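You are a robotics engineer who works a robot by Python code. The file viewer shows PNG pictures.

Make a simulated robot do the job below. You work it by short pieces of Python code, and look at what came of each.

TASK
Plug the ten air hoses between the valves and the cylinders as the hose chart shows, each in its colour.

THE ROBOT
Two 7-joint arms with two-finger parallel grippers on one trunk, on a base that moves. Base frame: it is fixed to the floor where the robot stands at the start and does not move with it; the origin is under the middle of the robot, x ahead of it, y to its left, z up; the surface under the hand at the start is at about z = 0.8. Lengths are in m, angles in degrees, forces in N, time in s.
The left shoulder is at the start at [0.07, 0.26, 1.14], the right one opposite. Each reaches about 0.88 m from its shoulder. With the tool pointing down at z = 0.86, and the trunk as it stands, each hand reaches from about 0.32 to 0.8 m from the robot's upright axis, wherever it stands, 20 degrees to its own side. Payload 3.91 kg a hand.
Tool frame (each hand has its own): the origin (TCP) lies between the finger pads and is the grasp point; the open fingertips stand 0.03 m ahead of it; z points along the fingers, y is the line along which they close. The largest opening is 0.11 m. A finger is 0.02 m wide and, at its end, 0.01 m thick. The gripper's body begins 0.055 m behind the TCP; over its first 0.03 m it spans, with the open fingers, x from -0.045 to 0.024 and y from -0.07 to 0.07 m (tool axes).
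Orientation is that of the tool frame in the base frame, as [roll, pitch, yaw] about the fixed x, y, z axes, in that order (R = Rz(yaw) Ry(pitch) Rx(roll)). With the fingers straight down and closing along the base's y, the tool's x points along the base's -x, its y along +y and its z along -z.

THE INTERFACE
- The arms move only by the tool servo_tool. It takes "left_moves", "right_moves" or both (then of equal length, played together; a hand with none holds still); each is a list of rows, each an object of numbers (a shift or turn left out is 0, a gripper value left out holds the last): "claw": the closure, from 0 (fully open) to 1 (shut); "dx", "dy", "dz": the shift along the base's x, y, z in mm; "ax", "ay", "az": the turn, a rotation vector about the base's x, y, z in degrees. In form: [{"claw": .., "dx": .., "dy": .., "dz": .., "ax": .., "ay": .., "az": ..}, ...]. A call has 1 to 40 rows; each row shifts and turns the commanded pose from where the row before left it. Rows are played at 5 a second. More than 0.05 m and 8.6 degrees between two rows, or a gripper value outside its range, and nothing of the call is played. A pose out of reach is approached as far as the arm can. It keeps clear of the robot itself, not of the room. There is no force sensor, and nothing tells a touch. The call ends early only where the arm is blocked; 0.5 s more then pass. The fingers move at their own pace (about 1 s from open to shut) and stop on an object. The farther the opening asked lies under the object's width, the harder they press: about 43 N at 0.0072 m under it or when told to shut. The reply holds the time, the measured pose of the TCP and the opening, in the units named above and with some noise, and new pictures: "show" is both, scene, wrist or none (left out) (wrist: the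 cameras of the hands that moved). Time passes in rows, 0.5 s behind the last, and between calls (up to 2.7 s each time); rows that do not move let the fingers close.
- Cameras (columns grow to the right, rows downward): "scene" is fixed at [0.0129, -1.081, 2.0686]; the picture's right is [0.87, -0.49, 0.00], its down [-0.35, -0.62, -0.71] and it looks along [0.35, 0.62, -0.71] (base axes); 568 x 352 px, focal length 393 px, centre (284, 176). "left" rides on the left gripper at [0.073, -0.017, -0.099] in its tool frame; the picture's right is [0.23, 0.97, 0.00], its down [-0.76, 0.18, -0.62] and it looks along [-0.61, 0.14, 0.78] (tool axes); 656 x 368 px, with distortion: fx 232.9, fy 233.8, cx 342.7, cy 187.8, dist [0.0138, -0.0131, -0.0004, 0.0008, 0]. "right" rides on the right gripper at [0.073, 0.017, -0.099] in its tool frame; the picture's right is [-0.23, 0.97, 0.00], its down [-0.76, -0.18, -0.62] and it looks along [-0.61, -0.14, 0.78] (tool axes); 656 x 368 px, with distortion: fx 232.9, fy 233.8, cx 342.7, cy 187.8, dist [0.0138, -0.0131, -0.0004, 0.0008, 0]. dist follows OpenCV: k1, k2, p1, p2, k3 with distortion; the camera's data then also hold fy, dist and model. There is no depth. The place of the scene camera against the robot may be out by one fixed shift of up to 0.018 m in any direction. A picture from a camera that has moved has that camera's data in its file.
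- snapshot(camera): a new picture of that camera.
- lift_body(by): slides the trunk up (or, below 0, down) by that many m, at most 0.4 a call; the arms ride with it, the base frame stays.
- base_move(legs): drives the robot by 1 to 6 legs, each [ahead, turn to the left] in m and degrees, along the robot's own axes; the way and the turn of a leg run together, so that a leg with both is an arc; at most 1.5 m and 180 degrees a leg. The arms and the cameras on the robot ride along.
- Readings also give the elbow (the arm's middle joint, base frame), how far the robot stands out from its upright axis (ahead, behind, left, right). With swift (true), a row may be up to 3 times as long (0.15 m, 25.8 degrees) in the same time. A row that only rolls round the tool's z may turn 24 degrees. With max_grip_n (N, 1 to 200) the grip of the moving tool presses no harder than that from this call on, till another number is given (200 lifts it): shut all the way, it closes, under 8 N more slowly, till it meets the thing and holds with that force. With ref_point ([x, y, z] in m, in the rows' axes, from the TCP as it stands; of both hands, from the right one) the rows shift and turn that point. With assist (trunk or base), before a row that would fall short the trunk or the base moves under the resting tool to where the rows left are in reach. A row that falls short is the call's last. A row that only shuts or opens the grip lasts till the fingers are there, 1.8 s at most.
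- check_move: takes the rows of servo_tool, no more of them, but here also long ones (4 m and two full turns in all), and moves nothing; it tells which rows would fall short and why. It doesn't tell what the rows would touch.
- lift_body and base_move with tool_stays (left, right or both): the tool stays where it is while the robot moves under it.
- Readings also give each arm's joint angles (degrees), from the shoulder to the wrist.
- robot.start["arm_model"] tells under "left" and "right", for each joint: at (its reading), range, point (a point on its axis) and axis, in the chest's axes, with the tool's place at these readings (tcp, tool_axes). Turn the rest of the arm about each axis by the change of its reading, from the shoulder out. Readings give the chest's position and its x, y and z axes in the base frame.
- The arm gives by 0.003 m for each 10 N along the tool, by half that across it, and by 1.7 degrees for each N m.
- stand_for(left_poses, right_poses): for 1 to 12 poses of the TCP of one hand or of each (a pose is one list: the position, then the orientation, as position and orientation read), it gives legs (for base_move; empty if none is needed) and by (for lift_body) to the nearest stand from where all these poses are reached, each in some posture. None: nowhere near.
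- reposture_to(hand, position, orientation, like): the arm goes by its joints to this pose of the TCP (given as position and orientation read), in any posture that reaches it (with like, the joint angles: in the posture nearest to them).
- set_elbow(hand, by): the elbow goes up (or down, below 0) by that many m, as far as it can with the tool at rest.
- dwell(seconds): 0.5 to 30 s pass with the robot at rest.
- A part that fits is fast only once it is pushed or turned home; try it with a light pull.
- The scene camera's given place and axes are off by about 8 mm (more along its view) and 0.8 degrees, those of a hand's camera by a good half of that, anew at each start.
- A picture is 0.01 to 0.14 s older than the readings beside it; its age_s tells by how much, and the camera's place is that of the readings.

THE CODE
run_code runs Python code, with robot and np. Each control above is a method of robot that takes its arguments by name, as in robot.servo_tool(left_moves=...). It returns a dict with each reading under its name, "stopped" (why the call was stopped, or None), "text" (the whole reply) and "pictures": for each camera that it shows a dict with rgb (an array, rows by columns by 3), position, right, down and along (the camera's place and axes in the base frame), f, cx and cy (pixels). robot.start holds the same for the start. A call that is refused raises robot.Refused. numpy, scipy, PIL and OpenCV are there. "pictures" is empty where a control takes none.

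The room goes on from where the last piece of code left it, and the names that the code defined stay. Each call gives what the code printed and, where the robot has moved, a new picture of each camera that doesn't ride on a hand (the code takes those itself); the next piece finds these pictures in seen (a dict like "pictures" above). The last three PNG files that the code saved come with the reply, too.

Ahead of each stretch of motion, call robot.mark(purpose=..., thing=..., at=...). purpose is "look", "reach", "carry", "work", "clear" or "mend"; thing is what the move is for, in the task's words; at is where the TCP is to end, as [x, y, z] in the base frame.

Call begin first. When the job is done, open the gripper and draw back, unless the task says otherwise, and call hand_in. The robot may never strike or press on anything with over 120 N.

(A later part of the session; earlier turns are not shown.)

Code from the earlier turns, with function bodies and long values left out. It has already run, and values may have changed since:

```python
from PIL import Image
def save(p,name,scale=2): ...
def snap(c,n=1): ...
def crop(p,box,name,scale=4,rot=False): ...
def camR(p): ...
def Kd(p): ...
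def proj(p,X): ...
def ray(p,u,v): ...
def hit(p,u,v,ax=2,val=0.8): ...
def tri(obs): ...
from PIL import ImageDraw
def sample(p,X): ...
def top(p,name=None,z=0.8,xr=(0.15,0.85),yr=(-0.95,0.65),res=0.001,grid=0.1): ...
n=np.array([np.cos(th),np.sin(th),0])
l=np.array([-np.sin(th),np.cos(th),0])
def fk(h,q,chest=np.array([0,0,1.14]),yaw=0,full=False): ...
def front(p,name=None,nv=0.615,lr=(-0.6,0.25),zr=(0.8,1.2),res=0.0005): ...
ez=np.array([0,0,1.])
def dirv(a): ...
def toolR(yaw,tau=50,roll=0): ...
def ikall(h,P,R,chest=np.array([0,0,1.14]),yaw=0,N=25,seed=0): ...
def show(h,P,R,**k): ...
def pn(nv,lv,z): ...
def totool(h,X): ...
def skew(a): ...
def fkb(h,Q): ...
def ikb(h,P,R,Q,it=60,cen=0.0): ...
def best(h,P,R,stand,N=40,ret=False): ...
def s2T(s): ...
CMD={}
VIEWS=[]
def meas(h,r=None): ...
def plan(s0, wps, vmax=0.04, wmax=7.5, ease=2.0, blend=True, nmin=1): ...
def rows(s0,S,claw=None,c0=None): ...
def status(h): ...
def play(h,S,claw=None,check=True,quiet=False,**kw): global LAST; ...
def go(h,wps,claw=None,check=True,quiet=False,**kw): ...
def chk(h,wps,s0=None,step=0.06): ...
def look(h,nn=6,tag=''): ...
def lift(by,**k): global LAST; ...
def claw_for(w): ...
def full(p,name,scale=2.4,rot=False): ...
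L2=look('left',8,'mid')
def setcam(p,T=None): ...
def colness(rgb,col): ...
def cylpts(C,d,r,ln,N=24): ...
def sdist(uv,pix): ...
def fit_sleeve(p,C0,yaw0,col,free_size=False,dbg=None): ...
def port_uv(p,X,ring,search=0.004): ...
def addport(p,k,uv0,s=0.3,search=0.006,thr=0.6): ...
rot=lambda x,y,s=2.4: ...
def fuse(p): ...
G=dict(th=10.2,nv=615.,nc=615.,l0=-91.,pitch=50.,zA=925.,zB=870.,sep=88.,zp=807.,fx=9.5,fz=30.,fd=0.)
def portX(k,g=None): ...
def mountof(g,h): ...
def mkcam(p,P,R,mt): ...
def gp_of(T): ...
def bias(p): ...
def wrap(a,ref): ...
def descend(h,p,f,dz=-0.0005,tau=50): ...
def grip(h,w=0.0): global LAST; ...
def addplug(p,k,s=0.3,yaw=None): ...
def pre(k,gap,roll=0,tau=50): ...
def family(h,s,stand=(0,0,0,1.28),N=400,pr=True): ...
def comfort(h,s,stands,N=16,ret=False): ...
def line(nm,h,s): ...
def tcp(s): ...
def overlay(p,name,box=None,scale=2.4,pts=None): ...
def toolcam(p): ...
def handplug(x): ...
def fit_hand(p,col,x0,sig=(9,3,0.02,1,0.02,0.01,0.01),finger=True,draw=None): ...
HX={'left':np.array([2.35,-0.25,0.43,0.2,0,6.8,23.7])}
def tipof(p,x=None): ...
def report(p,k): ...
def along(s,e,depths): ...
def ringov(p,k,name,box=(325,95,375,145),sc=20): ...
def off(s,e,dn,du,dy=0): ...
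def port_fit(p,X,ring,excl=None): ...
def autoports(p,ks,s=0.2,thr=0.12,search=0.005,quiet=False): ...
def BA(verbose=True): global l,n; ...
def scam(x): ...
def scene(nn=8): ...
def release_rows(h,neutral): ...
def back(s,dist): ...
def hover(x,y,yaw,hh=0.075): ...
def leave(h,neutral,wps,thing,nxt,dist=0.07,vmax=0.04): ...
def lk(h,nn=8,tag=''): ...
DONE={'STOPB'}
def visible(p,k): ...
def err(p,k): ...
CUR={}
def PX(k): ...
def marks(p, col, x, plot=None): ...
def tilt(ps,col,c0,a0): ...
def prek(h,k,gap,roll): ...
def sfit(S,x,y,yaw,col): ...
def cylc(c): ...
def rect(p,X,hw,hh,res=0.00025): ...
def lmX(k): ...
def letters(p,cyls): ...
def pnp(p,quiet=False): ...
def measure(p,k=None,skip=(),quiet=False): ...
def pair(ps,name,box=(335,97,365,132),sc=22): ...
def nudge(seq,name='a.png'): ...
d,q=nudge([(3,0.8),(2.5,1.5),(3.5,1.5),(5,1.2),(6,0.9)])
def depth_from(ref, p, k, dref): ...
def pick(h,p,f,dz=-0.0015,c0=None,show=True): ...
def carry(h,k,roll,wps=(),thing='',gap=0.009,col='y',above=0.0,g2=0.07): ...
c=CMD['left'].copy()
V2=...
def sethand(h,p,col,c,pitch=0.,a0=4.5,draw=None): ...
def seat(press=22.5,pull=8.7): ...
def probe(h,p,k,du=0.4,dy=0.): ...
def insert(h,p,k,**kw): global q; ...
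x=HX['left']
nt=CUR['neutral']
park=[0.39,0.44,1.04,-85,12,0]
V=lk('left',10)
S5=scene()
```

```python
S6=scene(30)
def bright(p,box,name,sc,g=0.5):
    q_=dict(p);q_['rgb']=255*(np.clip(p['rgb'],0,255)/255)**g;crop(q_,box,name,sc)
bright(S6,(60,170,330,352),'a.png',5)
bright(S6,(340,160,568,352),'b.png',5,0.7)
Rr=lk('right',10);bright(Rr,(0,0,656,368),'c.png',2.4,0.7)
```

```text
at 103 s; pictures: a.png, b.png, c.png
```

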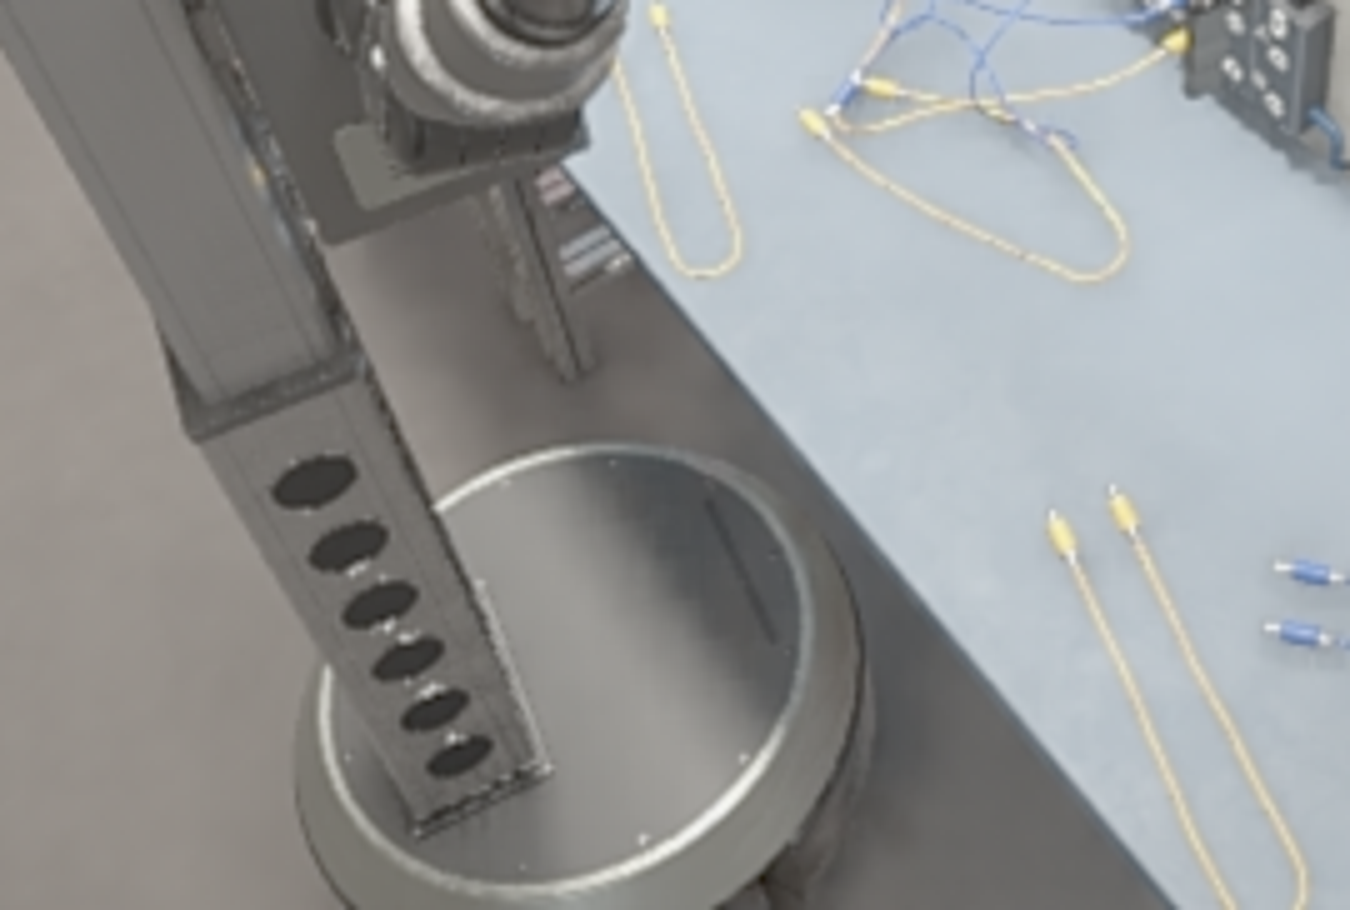

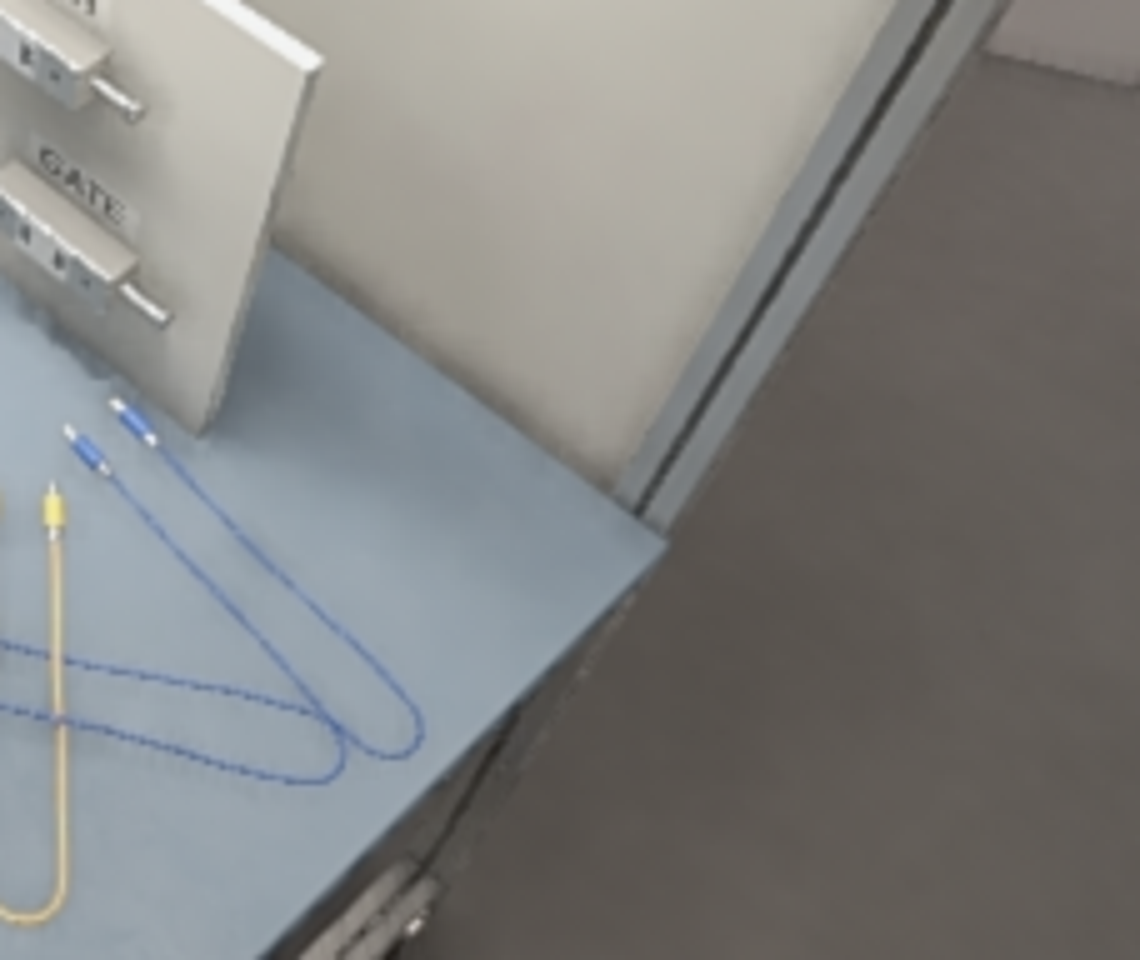

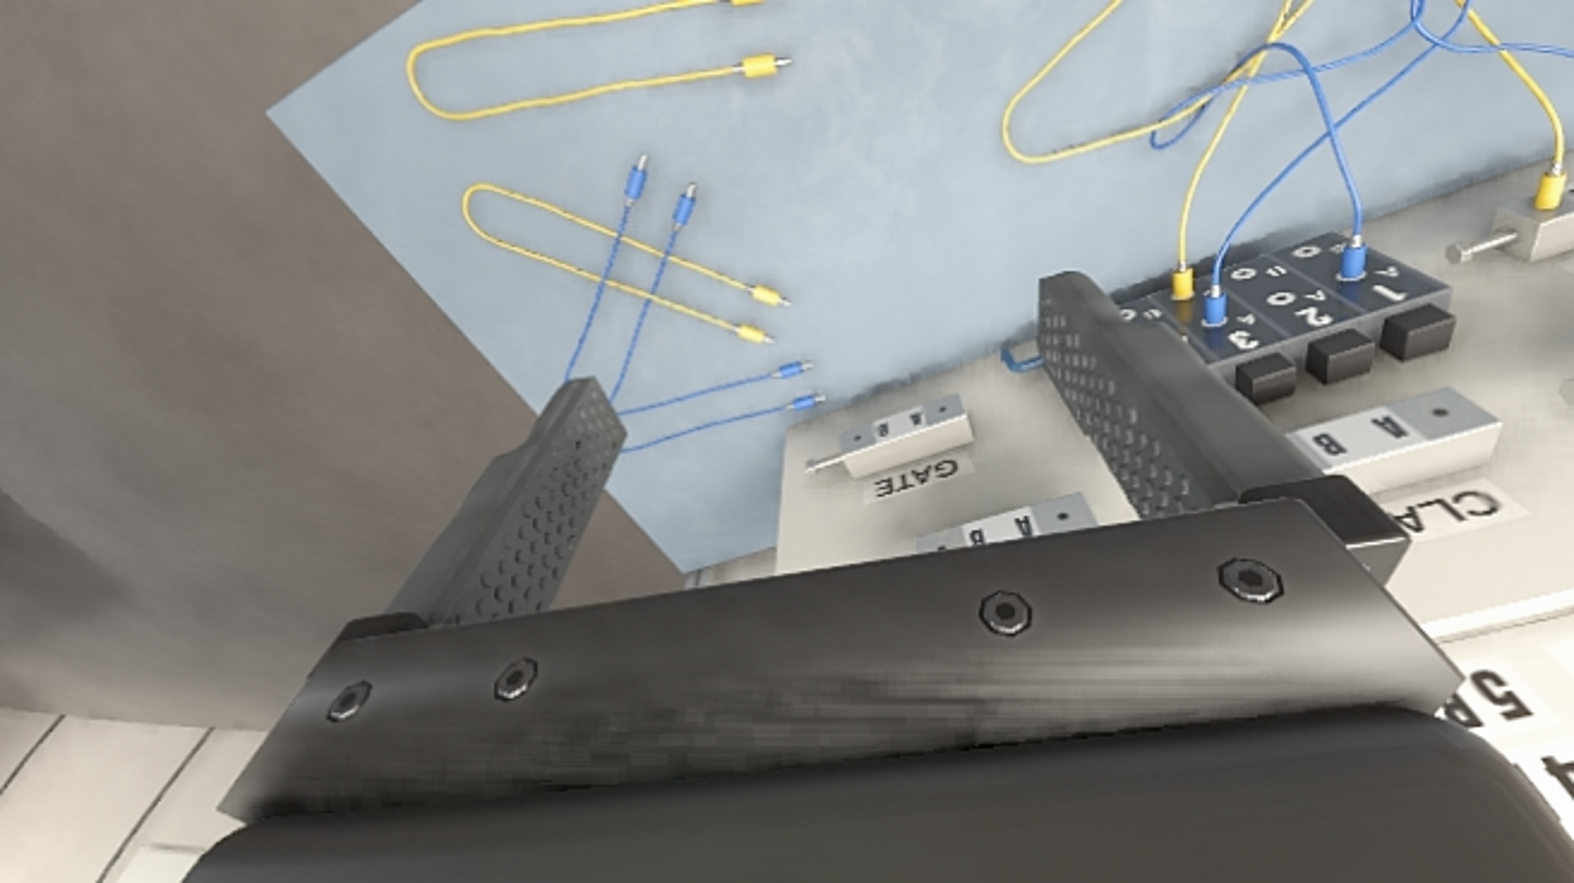

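```python
lp=[*pn(0.72,0.34,1.07),-55,66,0]
print(chk('left',[lp],step=0.04))
robot.mark(purpose='look',thing='fifth blue hose, behind the panel',at=tcp(lp))
go('left',[lp])
V=lk('left',10);full(V,'a.png')
```

```text
every row is in reach
left t 106.1 err mm [ 1.7 -0.5  0.1] deg [ 0.2  -0.11 -0.34] open 0.0299 q [  81   66  -91   68  -27   48 -119] elb [0.25 0.59 1.25] chest [0.0001, 0.0005, 1.2783] stop None
at 106 s; pictures: scene, a.png
```

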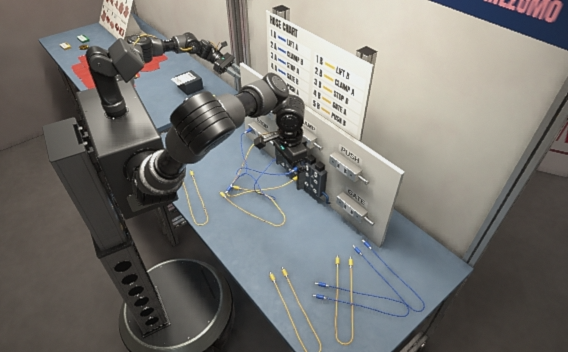

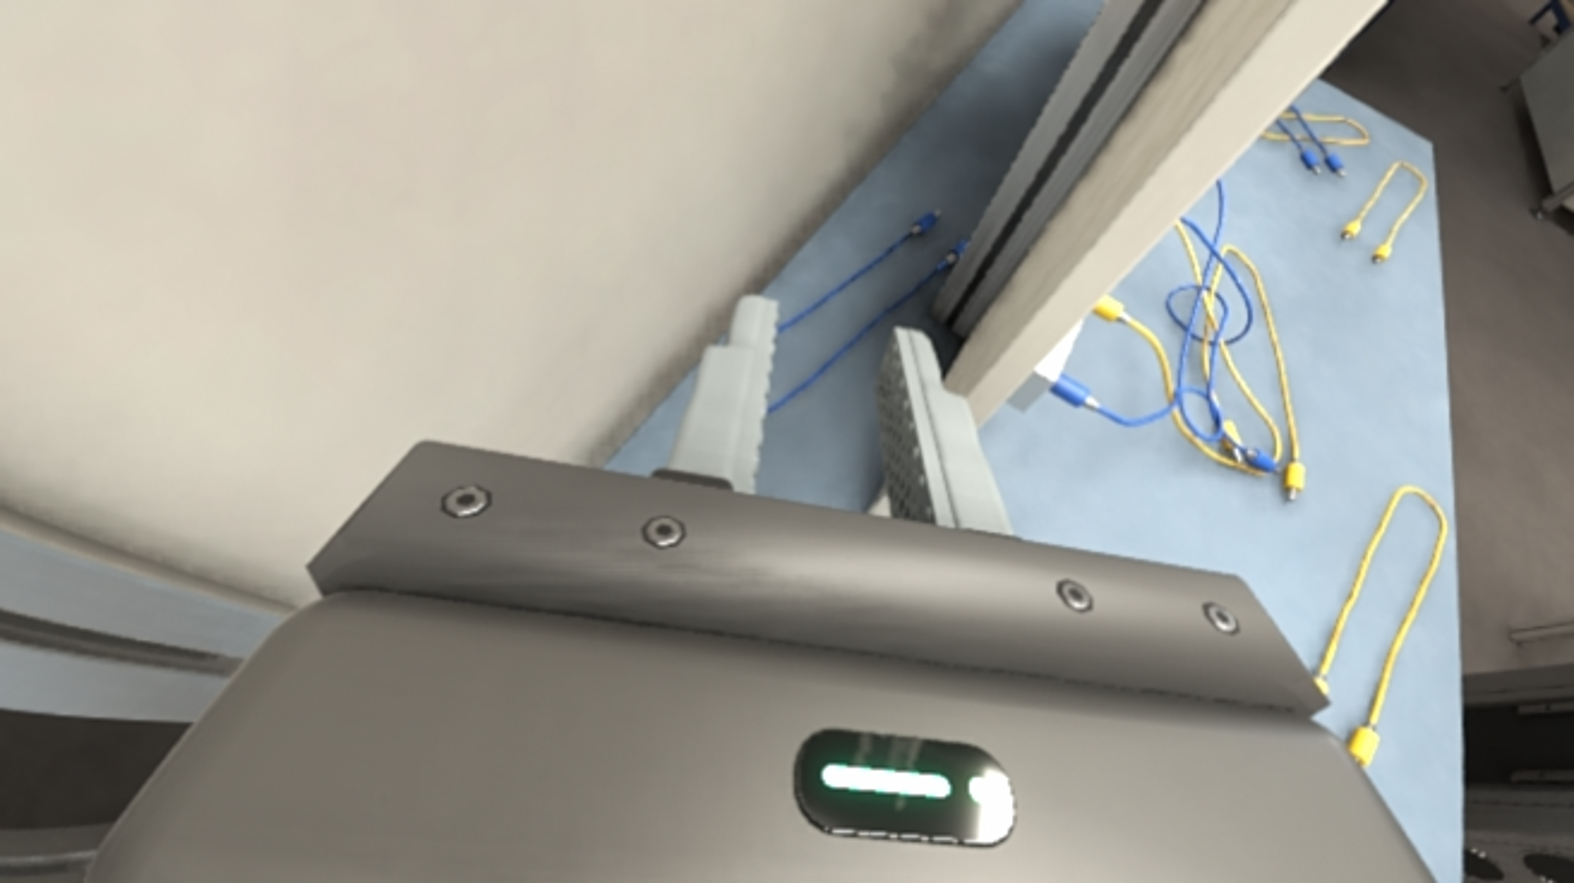

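```python
VB=lk('left',25)
def topn(p,name,z=0.803,nr=(0.55,1.0),lr=(-0.5,0.5),res=0.0007,grid=0.05):
    ns=np.arange(nr[1],nr[0],-res);ls=np.arange(lr[1],lr[0],-res);Lg,Ng=np.meshgrid(ls,ns)
    im=Image.fromarray(np.clip(sample(p,Ng[...,None]*n+Lg[...,None]*l+z*ez),0,255).astype(np.uint8));d=ImageDraw.Draw(im)
    for x in np.arange(np.ceil(nr[0]/grid)*grid,nr[1],grid):
        v=(nr[1]-x)/res;d.text((2,v-5),f'n{x:.2f}',fill=(255,0,0))
        for y in np.arange(np.ceil(lr[0]/grid)*grid,lr[1],grid):
            u=(lr[1]-y)/res;d.line([(u-3,v),(u+3,v)],fill=(255,0,0));d.line([(u,v-3),(u,v+3)],fill=(255,0,0))
    for y in np.arange(np.ceil(lr[0]/grid)*grid,lr[1],grid): d.text(((lr[1]-y)/res-12,2),f'{y:.2f}',fill=(255,0,0))
    im.save(name)
topn(VB,'a.png');bright(VB,(240,0,470,230),'b.png',5,0.8)
def nl(X): return np.array([X@n,X@l,X[2]]).round(3)
print('cam',nl(VB['position']))
print('table back edge',nl(hit(VB,605/2.4,465/2.4,2,0.8)),nl(hit(VB,1000/2.4,22/2.4,2,0.8)))
print('post foot',nl(hit(VB,932/2.4,305/2.4,2,0.8)),nl(hit(VB,948/2.4,325/2.4,2,0.8)),nl(hit(VB,962/2.4,340/2.4,2,0.8)))
print('panel corner',nl(hit(L2,487/2.4,408/2.4,2,0.8)))
print('corners',nl(hit(VIEWS[49],237/2.4,412/2.4,2,0.8)),nl(hit(VIEWS[49],1142/2.4,498/2.4,2,0.8)),VIEWS[49]['s'])
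```

```text
cam [0.7   0.427 1.195]
table back edge [0.854 0.32  0.8  ] [ 0.858 -0.531  0.8  ]
post foot [0.718 0.016 0.8  ] [0.694 0.028 0.8  ] [0.676 0.035 0.8  ]
panel corner [0.656 0.246 0.8  ]
corners [0.85  0.524 0.8  ] [0.16  0.523 0.8  ] [  0.39   0.44   1.04 -85.    12.     0.  ]
at 106 s; pictures: a.png, b.png
```

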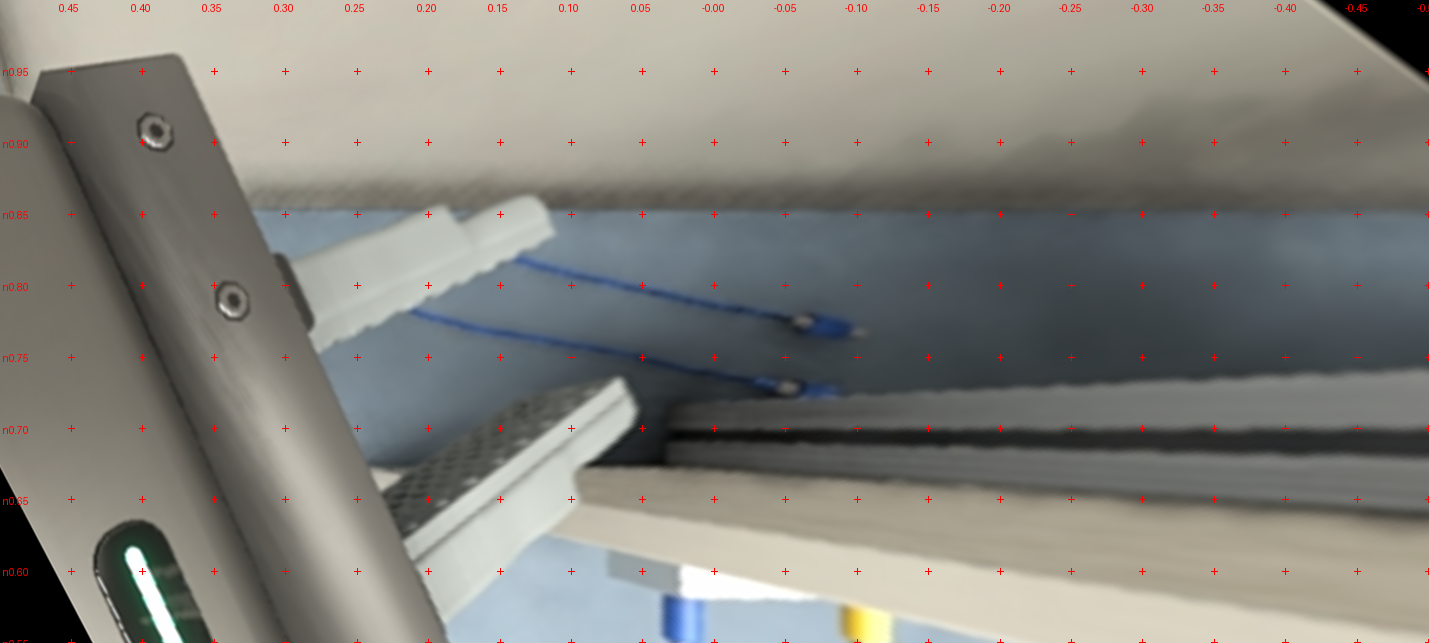

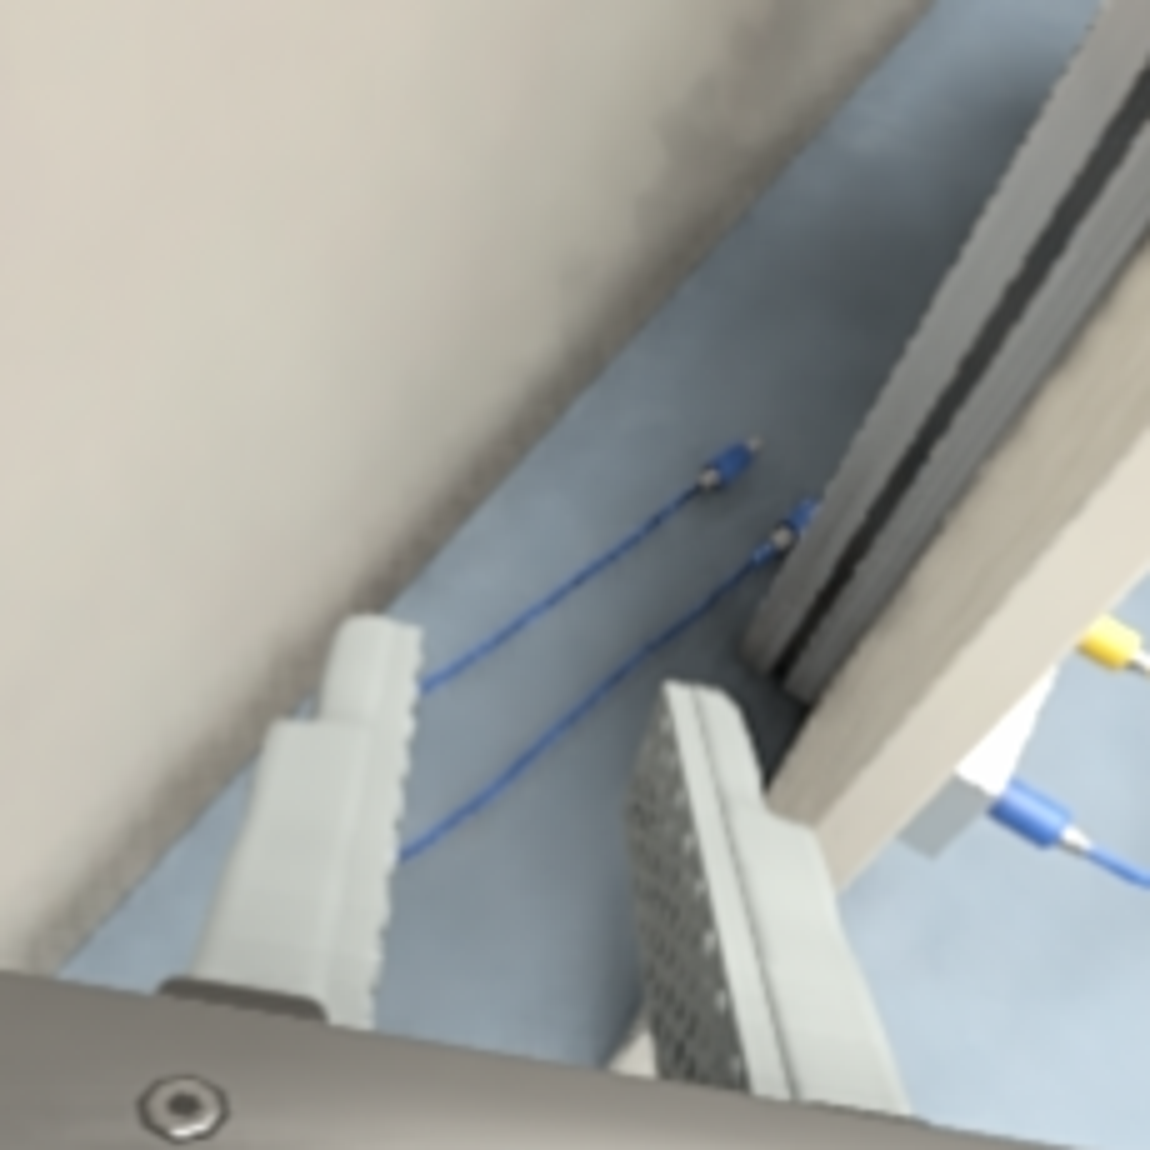

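```python
c=toolcam(VB)
for x,y in((425,440),(1240,575),(308,567),(1330,707)):
    r=ray(c,x/2.4,y/2.4);print([np.round(c['position']+r*(zz-c['position'][2])/r[2],3) for zz in(-0.055,)],np.round(c['position']+r*(0.024-c['position'][0])/r[0],3))
for hd in(-30,-40,-55):
    g=[*pn(0.80,0.232,0.806),hd,50,0];hv=[*(np.array(g[:3])+ez*0.10-dirv(hd)*0.025),hd,50,0]
    print(hd,chk('left',[hv,g],step=0.04)[:200]);print(comfort('left',g,[(0,0,0,z) for z in(1.12,1.2,1.28)],30,True))
```

```text
[array([ 0.022, -0.054, -0.055])] [ 0.024 -0.053 -0.057]
[array([ 0.022,  0.055, -0.055])] [ 0.024  0.053 -0.057]
[array([-0.007, -0.076, -0.055])] [ 0.024 -0.053 -0.075]
[array([-0.008,  0.1  , -0.055])] [ 0.024  0.052 -0.076]
-30 every row is in reach
(array([54.3178, 50.5685, 35.3154]), array([[  74.2063,   49.0286,  -86.2258,   69.5133,  -29.6822,    3.641 , -101.9608],
       [  67.4509,   44.4939,  -89.8301,   60.5685,  -20.182 ,    7.4543, -104.5603],
       [  65.6841,   35.8893, -110.4203,   45.3154,   -0.4271,   16.0269,  -92.4906]]))
-40 every row is in reach
(array([50.9981, 42.1768, 21.4442]), array([[  76.6462,   46.801 ,  -89.7178,   60.9981,  -31.2105,   17.4459, -110.1497],
       [  73.047 ,   41.6402, -103.7238,   52.1768,  -14.2535,   23.3709, -104.2063],
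       [  64.3983,   31.4465, -110.7987,   31.4442,   -0.4426,   32.9964,  -97.9991]]))
-55 left hand would fall short: row 7, 8 (row 7: the arm is stretched; short by 0.011 m and 0.0 degrees; the last pose is in reach with the trunk moved by -0.05 m; with assist the robot looks for a place 
(array([35.4878, 20.4379, -1.    ]), array([[  83.9199,   39.8816, -111.4988,   45.4878,  -20.7062,   43.4894, -111.1615],
       [  74.0619,   32.6785, -120.0823,   30.4379,   -0.3429,   50.0513,  -99.8041],
       [  65.3951,   31.0082, -114.0823,   27.5069,   -0.3466,   47.673 , -105.2746]]))
at 106 s; pictures: scene
```

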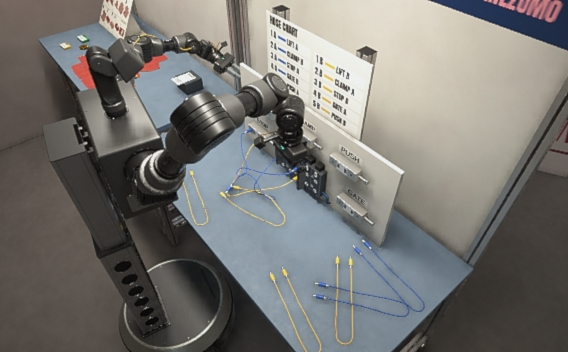

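```python
def handpts(h):
    sg=-1 if h=='left' else 1;P=[]
    for x in(-0.045,-0.01,0.026):
        for y in np.linspace(-0.06,0.06,7):
            for z in(-0.055,-0.08,-0.11): P.append([x,y,z])
    for z in np.linspace(-0.11,-0.24,6):
        for a in np.linspace(0,2*np.pi,12,endpoint=False): P.append([0.048*np.cos(a),0.048*np.sin(a),z])
    for x,z in((0.089,-0.087),(0.115,-0.118),(0.057,-0.111),(0.083,-0.142)):
        for y in(-0.024,0.024): P.append([x,y+sg*0.018,z])
    for x in(-0.01,0.01):
        for y in(-0.027,0.027):
            for z in(0.03,0,-0.03): P.append([x,y,z])
    return np.array(P)
def clearance(h,s):
    P,R=s2T(s);X=P+handpts(h)@R.T;N,Lq,Z=X@n,X@l,X[:,2]
    def box(n0,n1,l0,l1,z1): return np.sqrt(np.maximum(np.maximum(n0-N,N-n1),0)**2+np.maximum(np.maximum(l0-Lq,Lq-l1),0)**2+np.maximum(Z-z1,0)**2).min()
    return dict(panel=round(box(0.656,0.676,-0.635,0.247,1.21),3),wall=round(0.855-N.max(),3),table=round(Z.min()-0.8,3))
g=[*pn(0.80,0.232,0.806),-40,50,0];hv=[*(np.array(g[:3])+ez*0.09-dirv(-40)*0.022),-40,50,0]
print(clearance('left',g),clearance('left',hv))
robot.mark(purpose='reach',thing='fifth blue hose behind the panel, by its bend',at=tcp(g))
go('left',[hv],claw=claw_for(0.028),vmax=0.03)
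V=lk('left',15);full(V,'b.png',2);topn(V,'a.png',nr=(0.62,0.9),lr=(0.0,0.4),res=0.0003,grid=0.02)
```

```text
{'panel': np.float64(0.026), 'wall': np.float64(0.025), 'table': np.float64(-0.0)} {'panel': np.float64(0.026), 'wall': np.float64(0.039), 'table': np.float64(0.09)}
left t 108.2 err mm [ 2.3 -0.6 -2. ] deg [-0.13 -0.15 -0.1 ] open 0.0281 q [  70   46  -92   56  -23   21 -112] elb [0.34 0.51 1.18] chest [0.0003, 0.0005, 1.2783] stop None
at 108 s; pictures: scene, b.png, a.png
```

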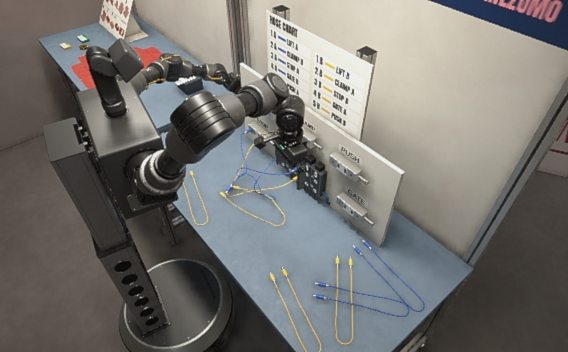

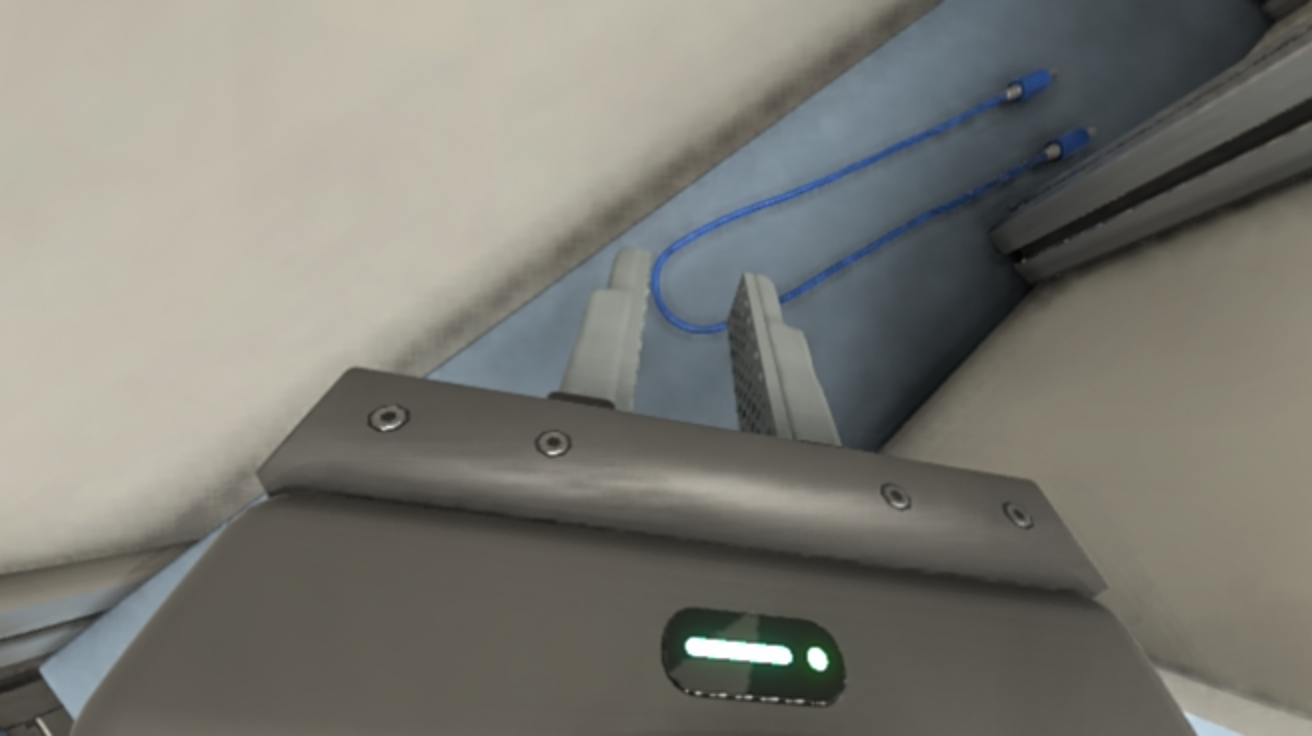

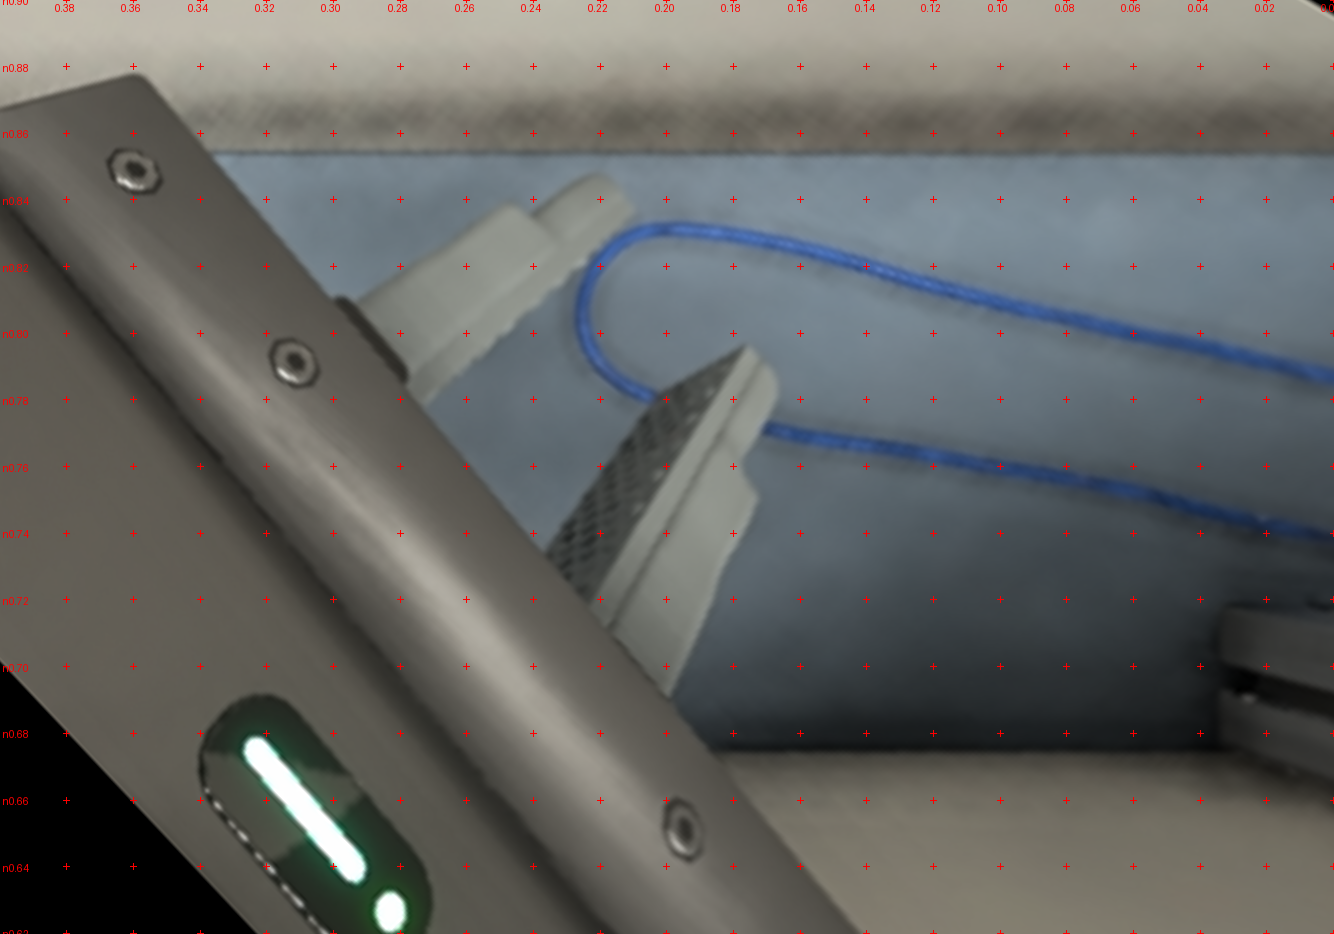

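```python
g=np.array([*(pn(0.813,0.2245,G['zp']/1e3-0.0015)-bias(V)*[0.85,0.85,0]),-40,50,0]);print(clearance('left',g))
drag=[[*pn(0.808,0.27,0.83),-32,50,0],[*pn(0.79,0.42,0.86),0,50,0],[*pn(0.55,0.44,0.87),0,42,0],[*pn(0.27,0.41,0.83),-10,28,0]]
print(chk('left',[g]+drag,step=0.04)[:300])
print([clearance('left',s_) for s_ in plan(g,drag)[:12:2]])
go('left',[g+[0,0,0.03,0,0,0],g],claw=claw_for(0.024),vmax=0.02)
Va=lk('left',8);crop(Va,(280,80,420,210),'a.png',6)
grip('left')
Vb=lk('left',8);crop(Vb,(280,80,420,210),'b.png',6)
```

```text
{'panel': np.float64(0.029), 'wall': np.float64(0.014), 'table': np.float64(-0.002)}
every row is in reach
[{'panel': np.float64(0.032), 'wall': np.float64(0.015), 'table': np.float64(0.003)}, {'panel': np.float64(0.057), 'wall': np.float64(0.023), 'table': np.float64(0.028)}, {'panel': np.float64(0.094), 'wall': np.float64(0.037), 'table': np.float64(0.043)}, {'panel': np.float64(0.123), 'wall': np.float64(0.093), 'table': np.float64(0.055)}, {'panel': np.float64(0.135), 'wall': np.float64(0.171), 'table': np.float64(0.059)}, {'panel': np.float64(0.171), 'wall': np.float64(0.25), 'table': np.float64(0.061)}]
left t 110.0 err mm [0.9 0.1 2.1] deg [-0.19 -0.23 -0.2 ] open 0.0241 q [  62   25  -98   17  -14   39 -113] elb [0.38 0.39 1.11] chest [-0.0011, -0.0003, 1.2793] stop None
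left t 110.9 err mm [-0.  -0.2  1.4] deg [ 0.03 -0.16 -0.15] open 0.0009 q [  62   24  -98   16  -14   40 -113] elb [0.38 0.39 1.11] chest [-0.0016, 0.0001, 1.2793] stop None
at 111 s; pictures: scene, a.png, b.png
```

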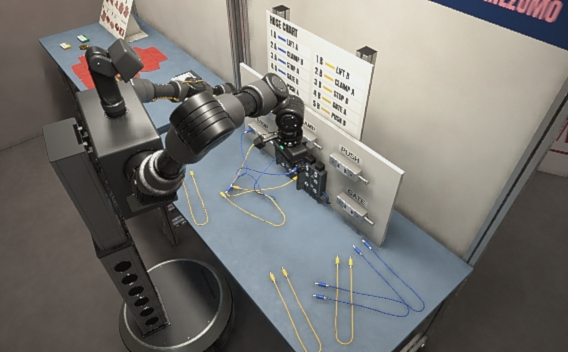

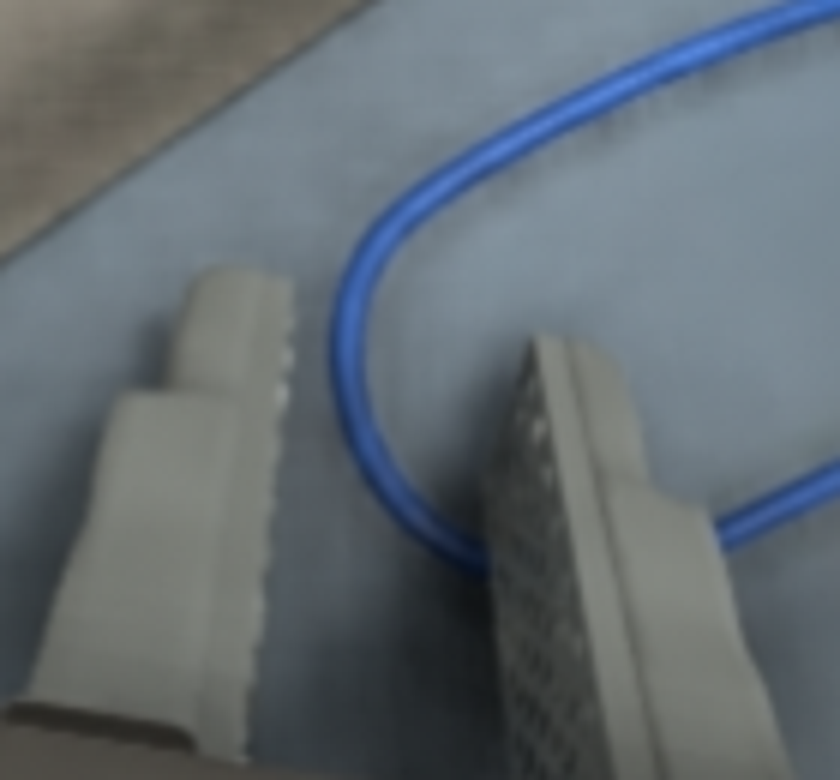

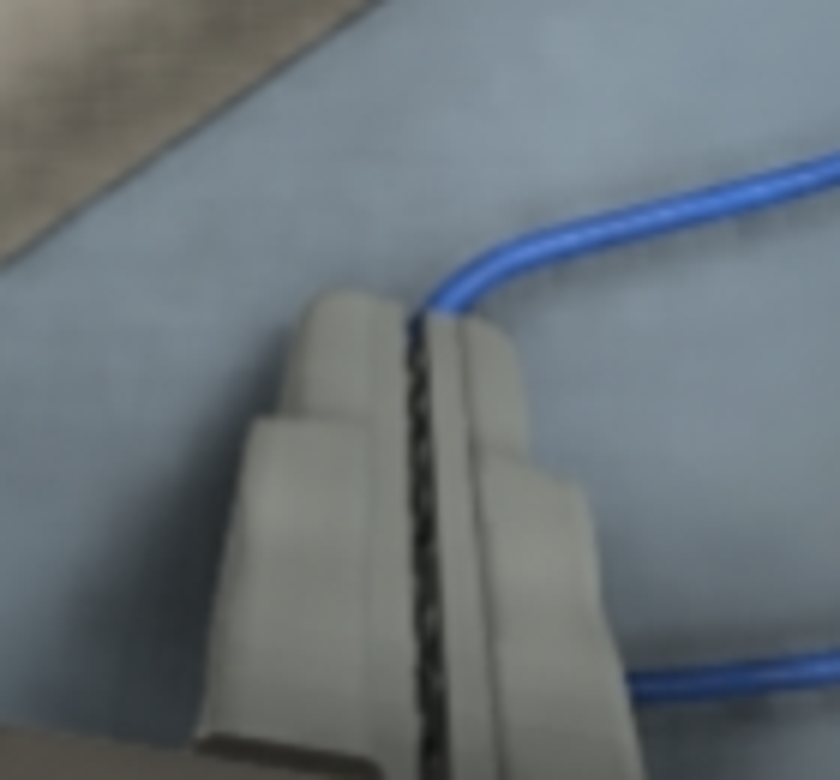

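```python
robot.mark(purpose='carry',thing='fifth blue hose, out from behind the panel',at=tcp(drag[-1]))
go('left',drag,vmax=0.028)
V=lk('left',8);full(V,'b.png',2)
S5=scene();crop(S5,(130,70,290,230),'a.png',6)
```

```text
left t 116.7 err mm [-0.7  0.1  0.5] deg [-0.03 -0.2   0.2 ] open 0.0 q [  -6   92  -88  134   38  -30 -123] elb [0.07 0.64 1.27] chest [-0.0002, 0.0002, 1.2798] stop None
at 117 s; pictures: scene, b.png, a.png
```

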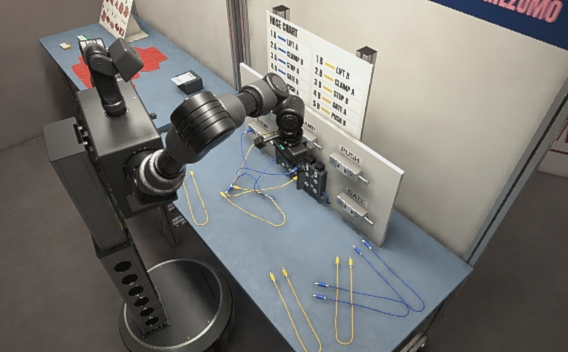

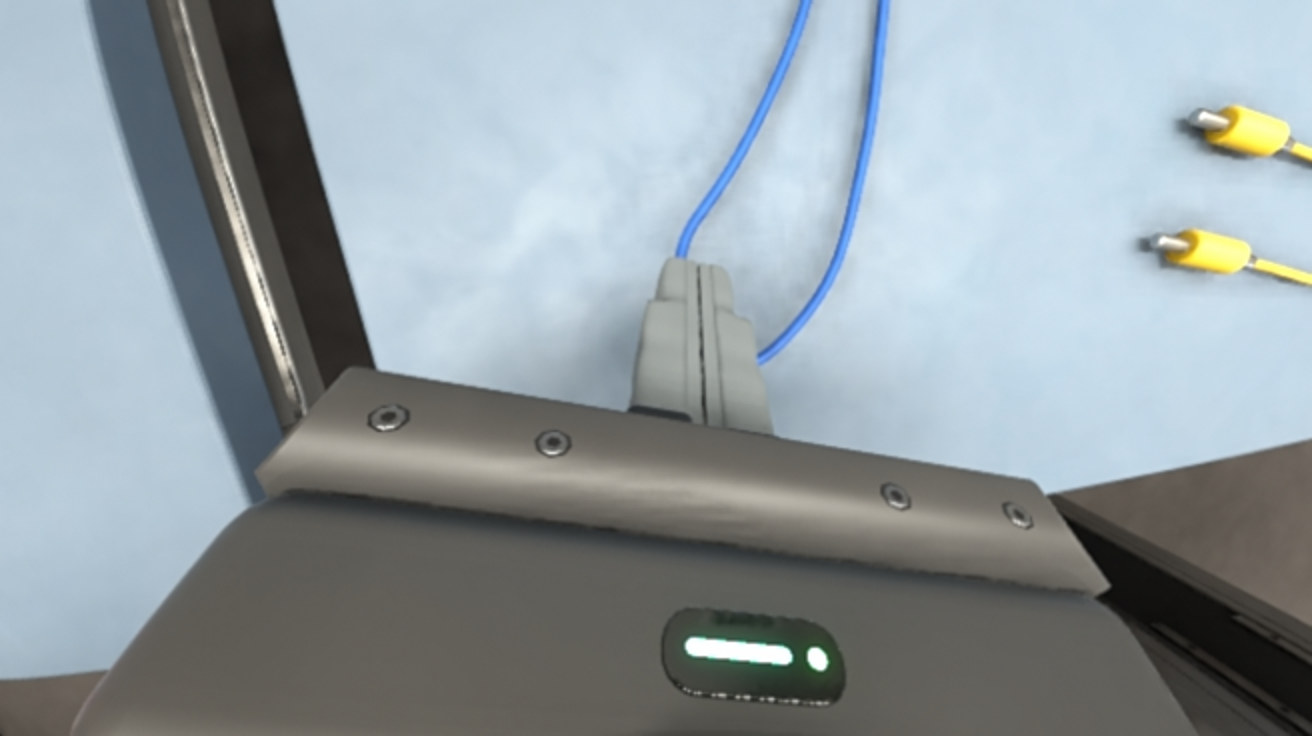

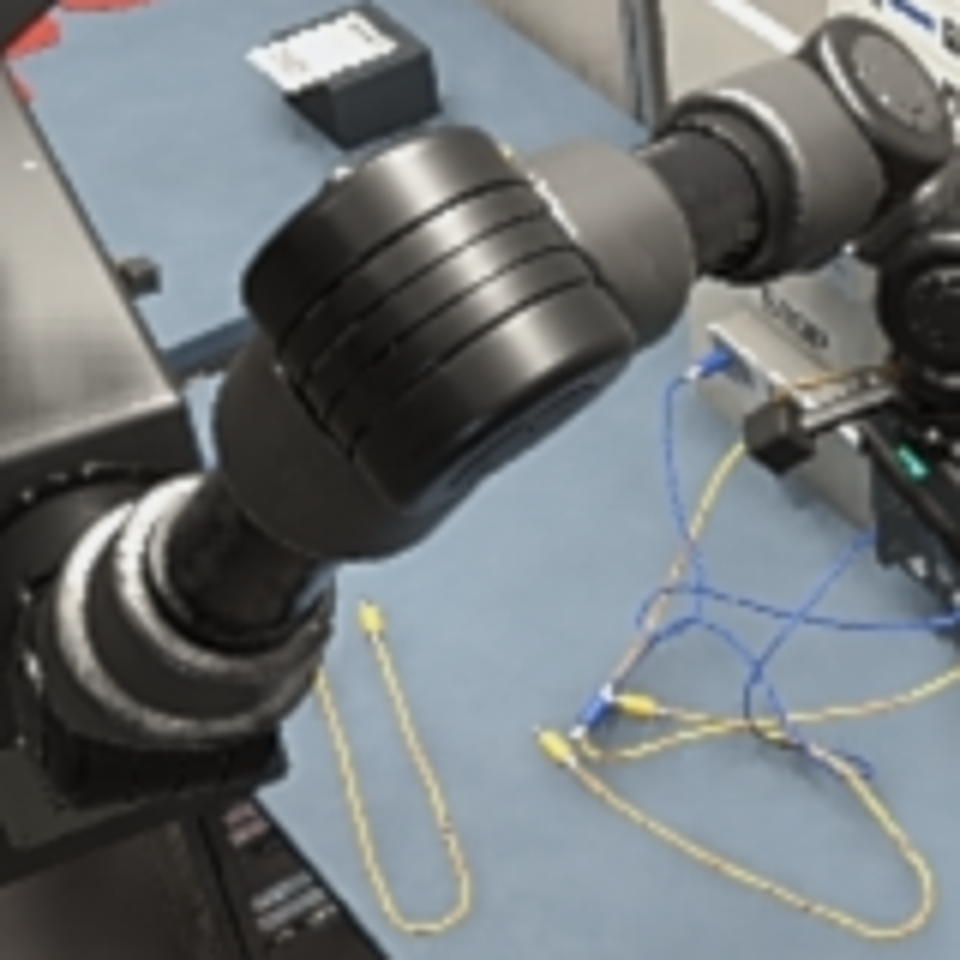

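```python
c=CMD['left'].copy();park=[0.42,0.46,0.98,-5,48,0]
robot.mark(purpose='clear',thing='fifth blue hose',at=tcp(park))
play('left',[c],[claw_for(0.030)],quiet=True)
go('left',[c+[0.0,0,0.07,0,0,0],park],claw=claw_for(0.034))
V=lk('left',8);full(V,'b.png',2);VP=V
```

```text
left t 120.2 err mm [-0.3 -0.7  1.7] deg [-0.2   0.02 -0.12] open 0.0339 q [ 18  99 -59 135   0 -34 -89] elb [0.08 0.64 1.32] chest [0.0011, 0.0001, 1.2815] stop None
at 120 s; pictures: scene, b.png
```

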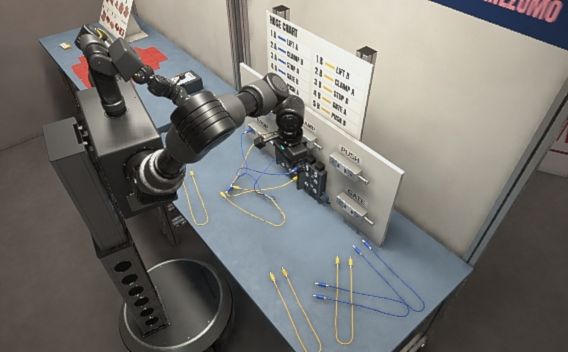

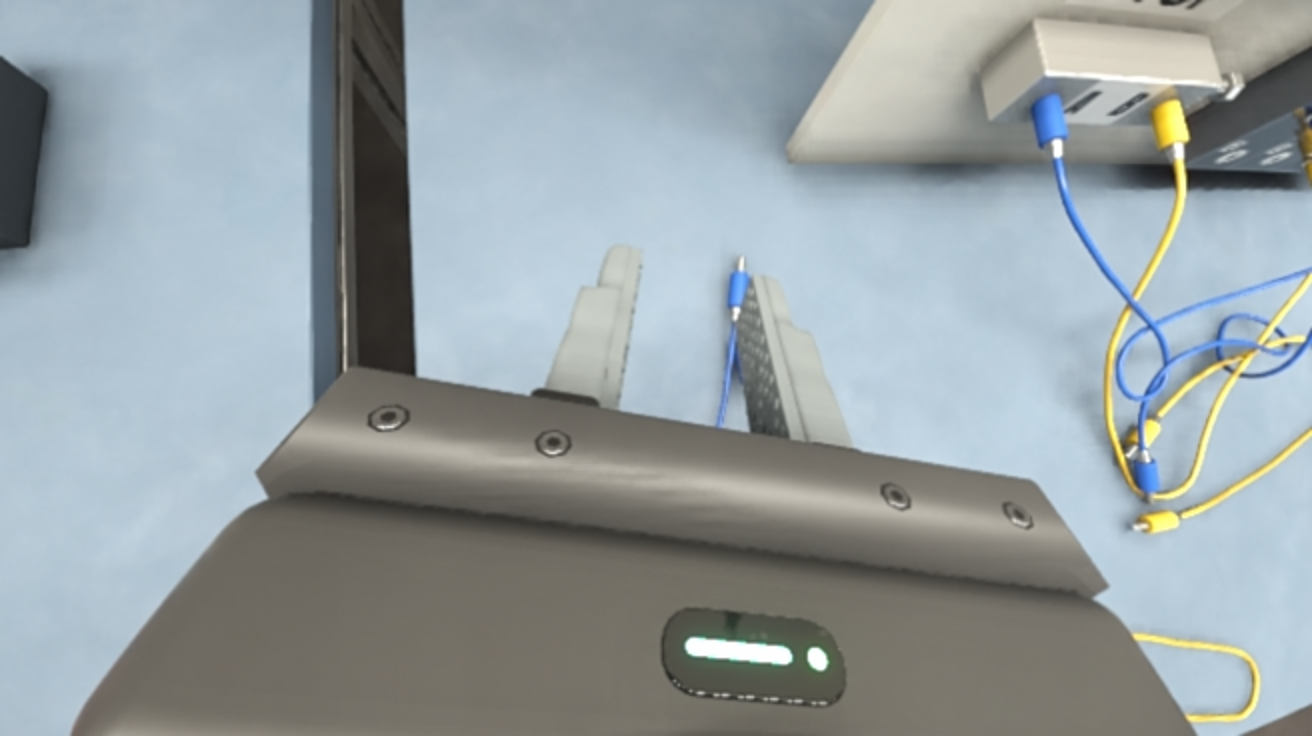

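```python
top(Rr,'a.png',z=0.803,xr=(0.42,0.62),yr=(-0.35,0.1),res=0.0004,grid=0.02)
g=np.array([0.503,-0.217,0.806,50,50,0]);hv=hover(0.503,-0.217,50,0.08)
dragto=[0.49,-0.45,0.83,70,50,0]
print(CMD['right'])
print(chk('right',[[0.45,-0.33,1.13,-60,15,0],hv,g,dragto,hover(0.37,-0.18,105),hover(0.37,-0.18,105,0),pre('2B',0.05,15),pre('2B',-0.02,15)],step=0.05))
m,Q=comfort('right',hv,[(0,0,0,1.28)],60,True);print(m,Q)
_=family('right',hv)
for r in(0,15,25,40): print(r,comfort('right',pre('2B',0,r),[(0,0,0,1.28)],40,True))
```

```text
[   0.43     -0.3852    1.2552 -180.        0.        0.    ]
right hand would fall short: row 15, 16, 17, 18, 19, 20, 21, 22, 23, 24, 25, 26, 27, 28, 29, 30, 31, 32, 33, 34, 35, 36, 37, 38 (row 15: joint 1, 2 at its end (1 is at the shoulder); short by 0.027 m and 11.0 degrees; another posture of the arm reaches the last pose; with assist the robot looks for a place from which the rows are in reach)
[37.9472] [[  20.8492   54.1893  -38.0123  116.0528  -41.2389  -18.8543 -120.2427]]
   sw 35 [  10   25    7  113  -84  -28 -130] [ 0.16 -0.42  0.95]
   sw 64 [  13   46  -20  115  -55  -21 -124] [ 0.16 -0.52  1.02]
   sw 79 [  23   56  -42  116  -38  -18 -119] [ 0.18 -0.56  1.08]
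   sw 91 [  37   61  -65  117  -26  -17 -116] [ 0.21 -0.58  1.12]
   sw 101 [  53   63  -88  117  -15  -16 -113] [ 0.23 -0.58  1.16]
   sw 110 [  69   62 -111  117   -5  -16 -110] [ 0.26 -0.58  1.2 ]
   sw 121 [  84   57 -134  117    7  -16 -107] [ 0.29 -0.56  1.23]
0 (array([27.6779]), array([[  80.3354,    9.8473, -119.3221,   95.6665,  -36.8901,  -59.3457,  -29.9525]]))
15 (array([33.7937]), array([[  68.2745,   22.6877, -106.2423,   98.4382,  -12.0103,  -54.2063,  -57.1326]]))
25 (array([41.6677]), array([[  64.9815,   26.3488, -104.6975,   98.304 ,   -2.5192,  -46.3323,  -59.9831]]))
40 (array([53.6424]), array([[ 52.4031,  30.6424, -89.9488,  96.1908,   1.7134, -32.763 , -65.6225]]))
at 120 s; pictures: scene, a.png
```

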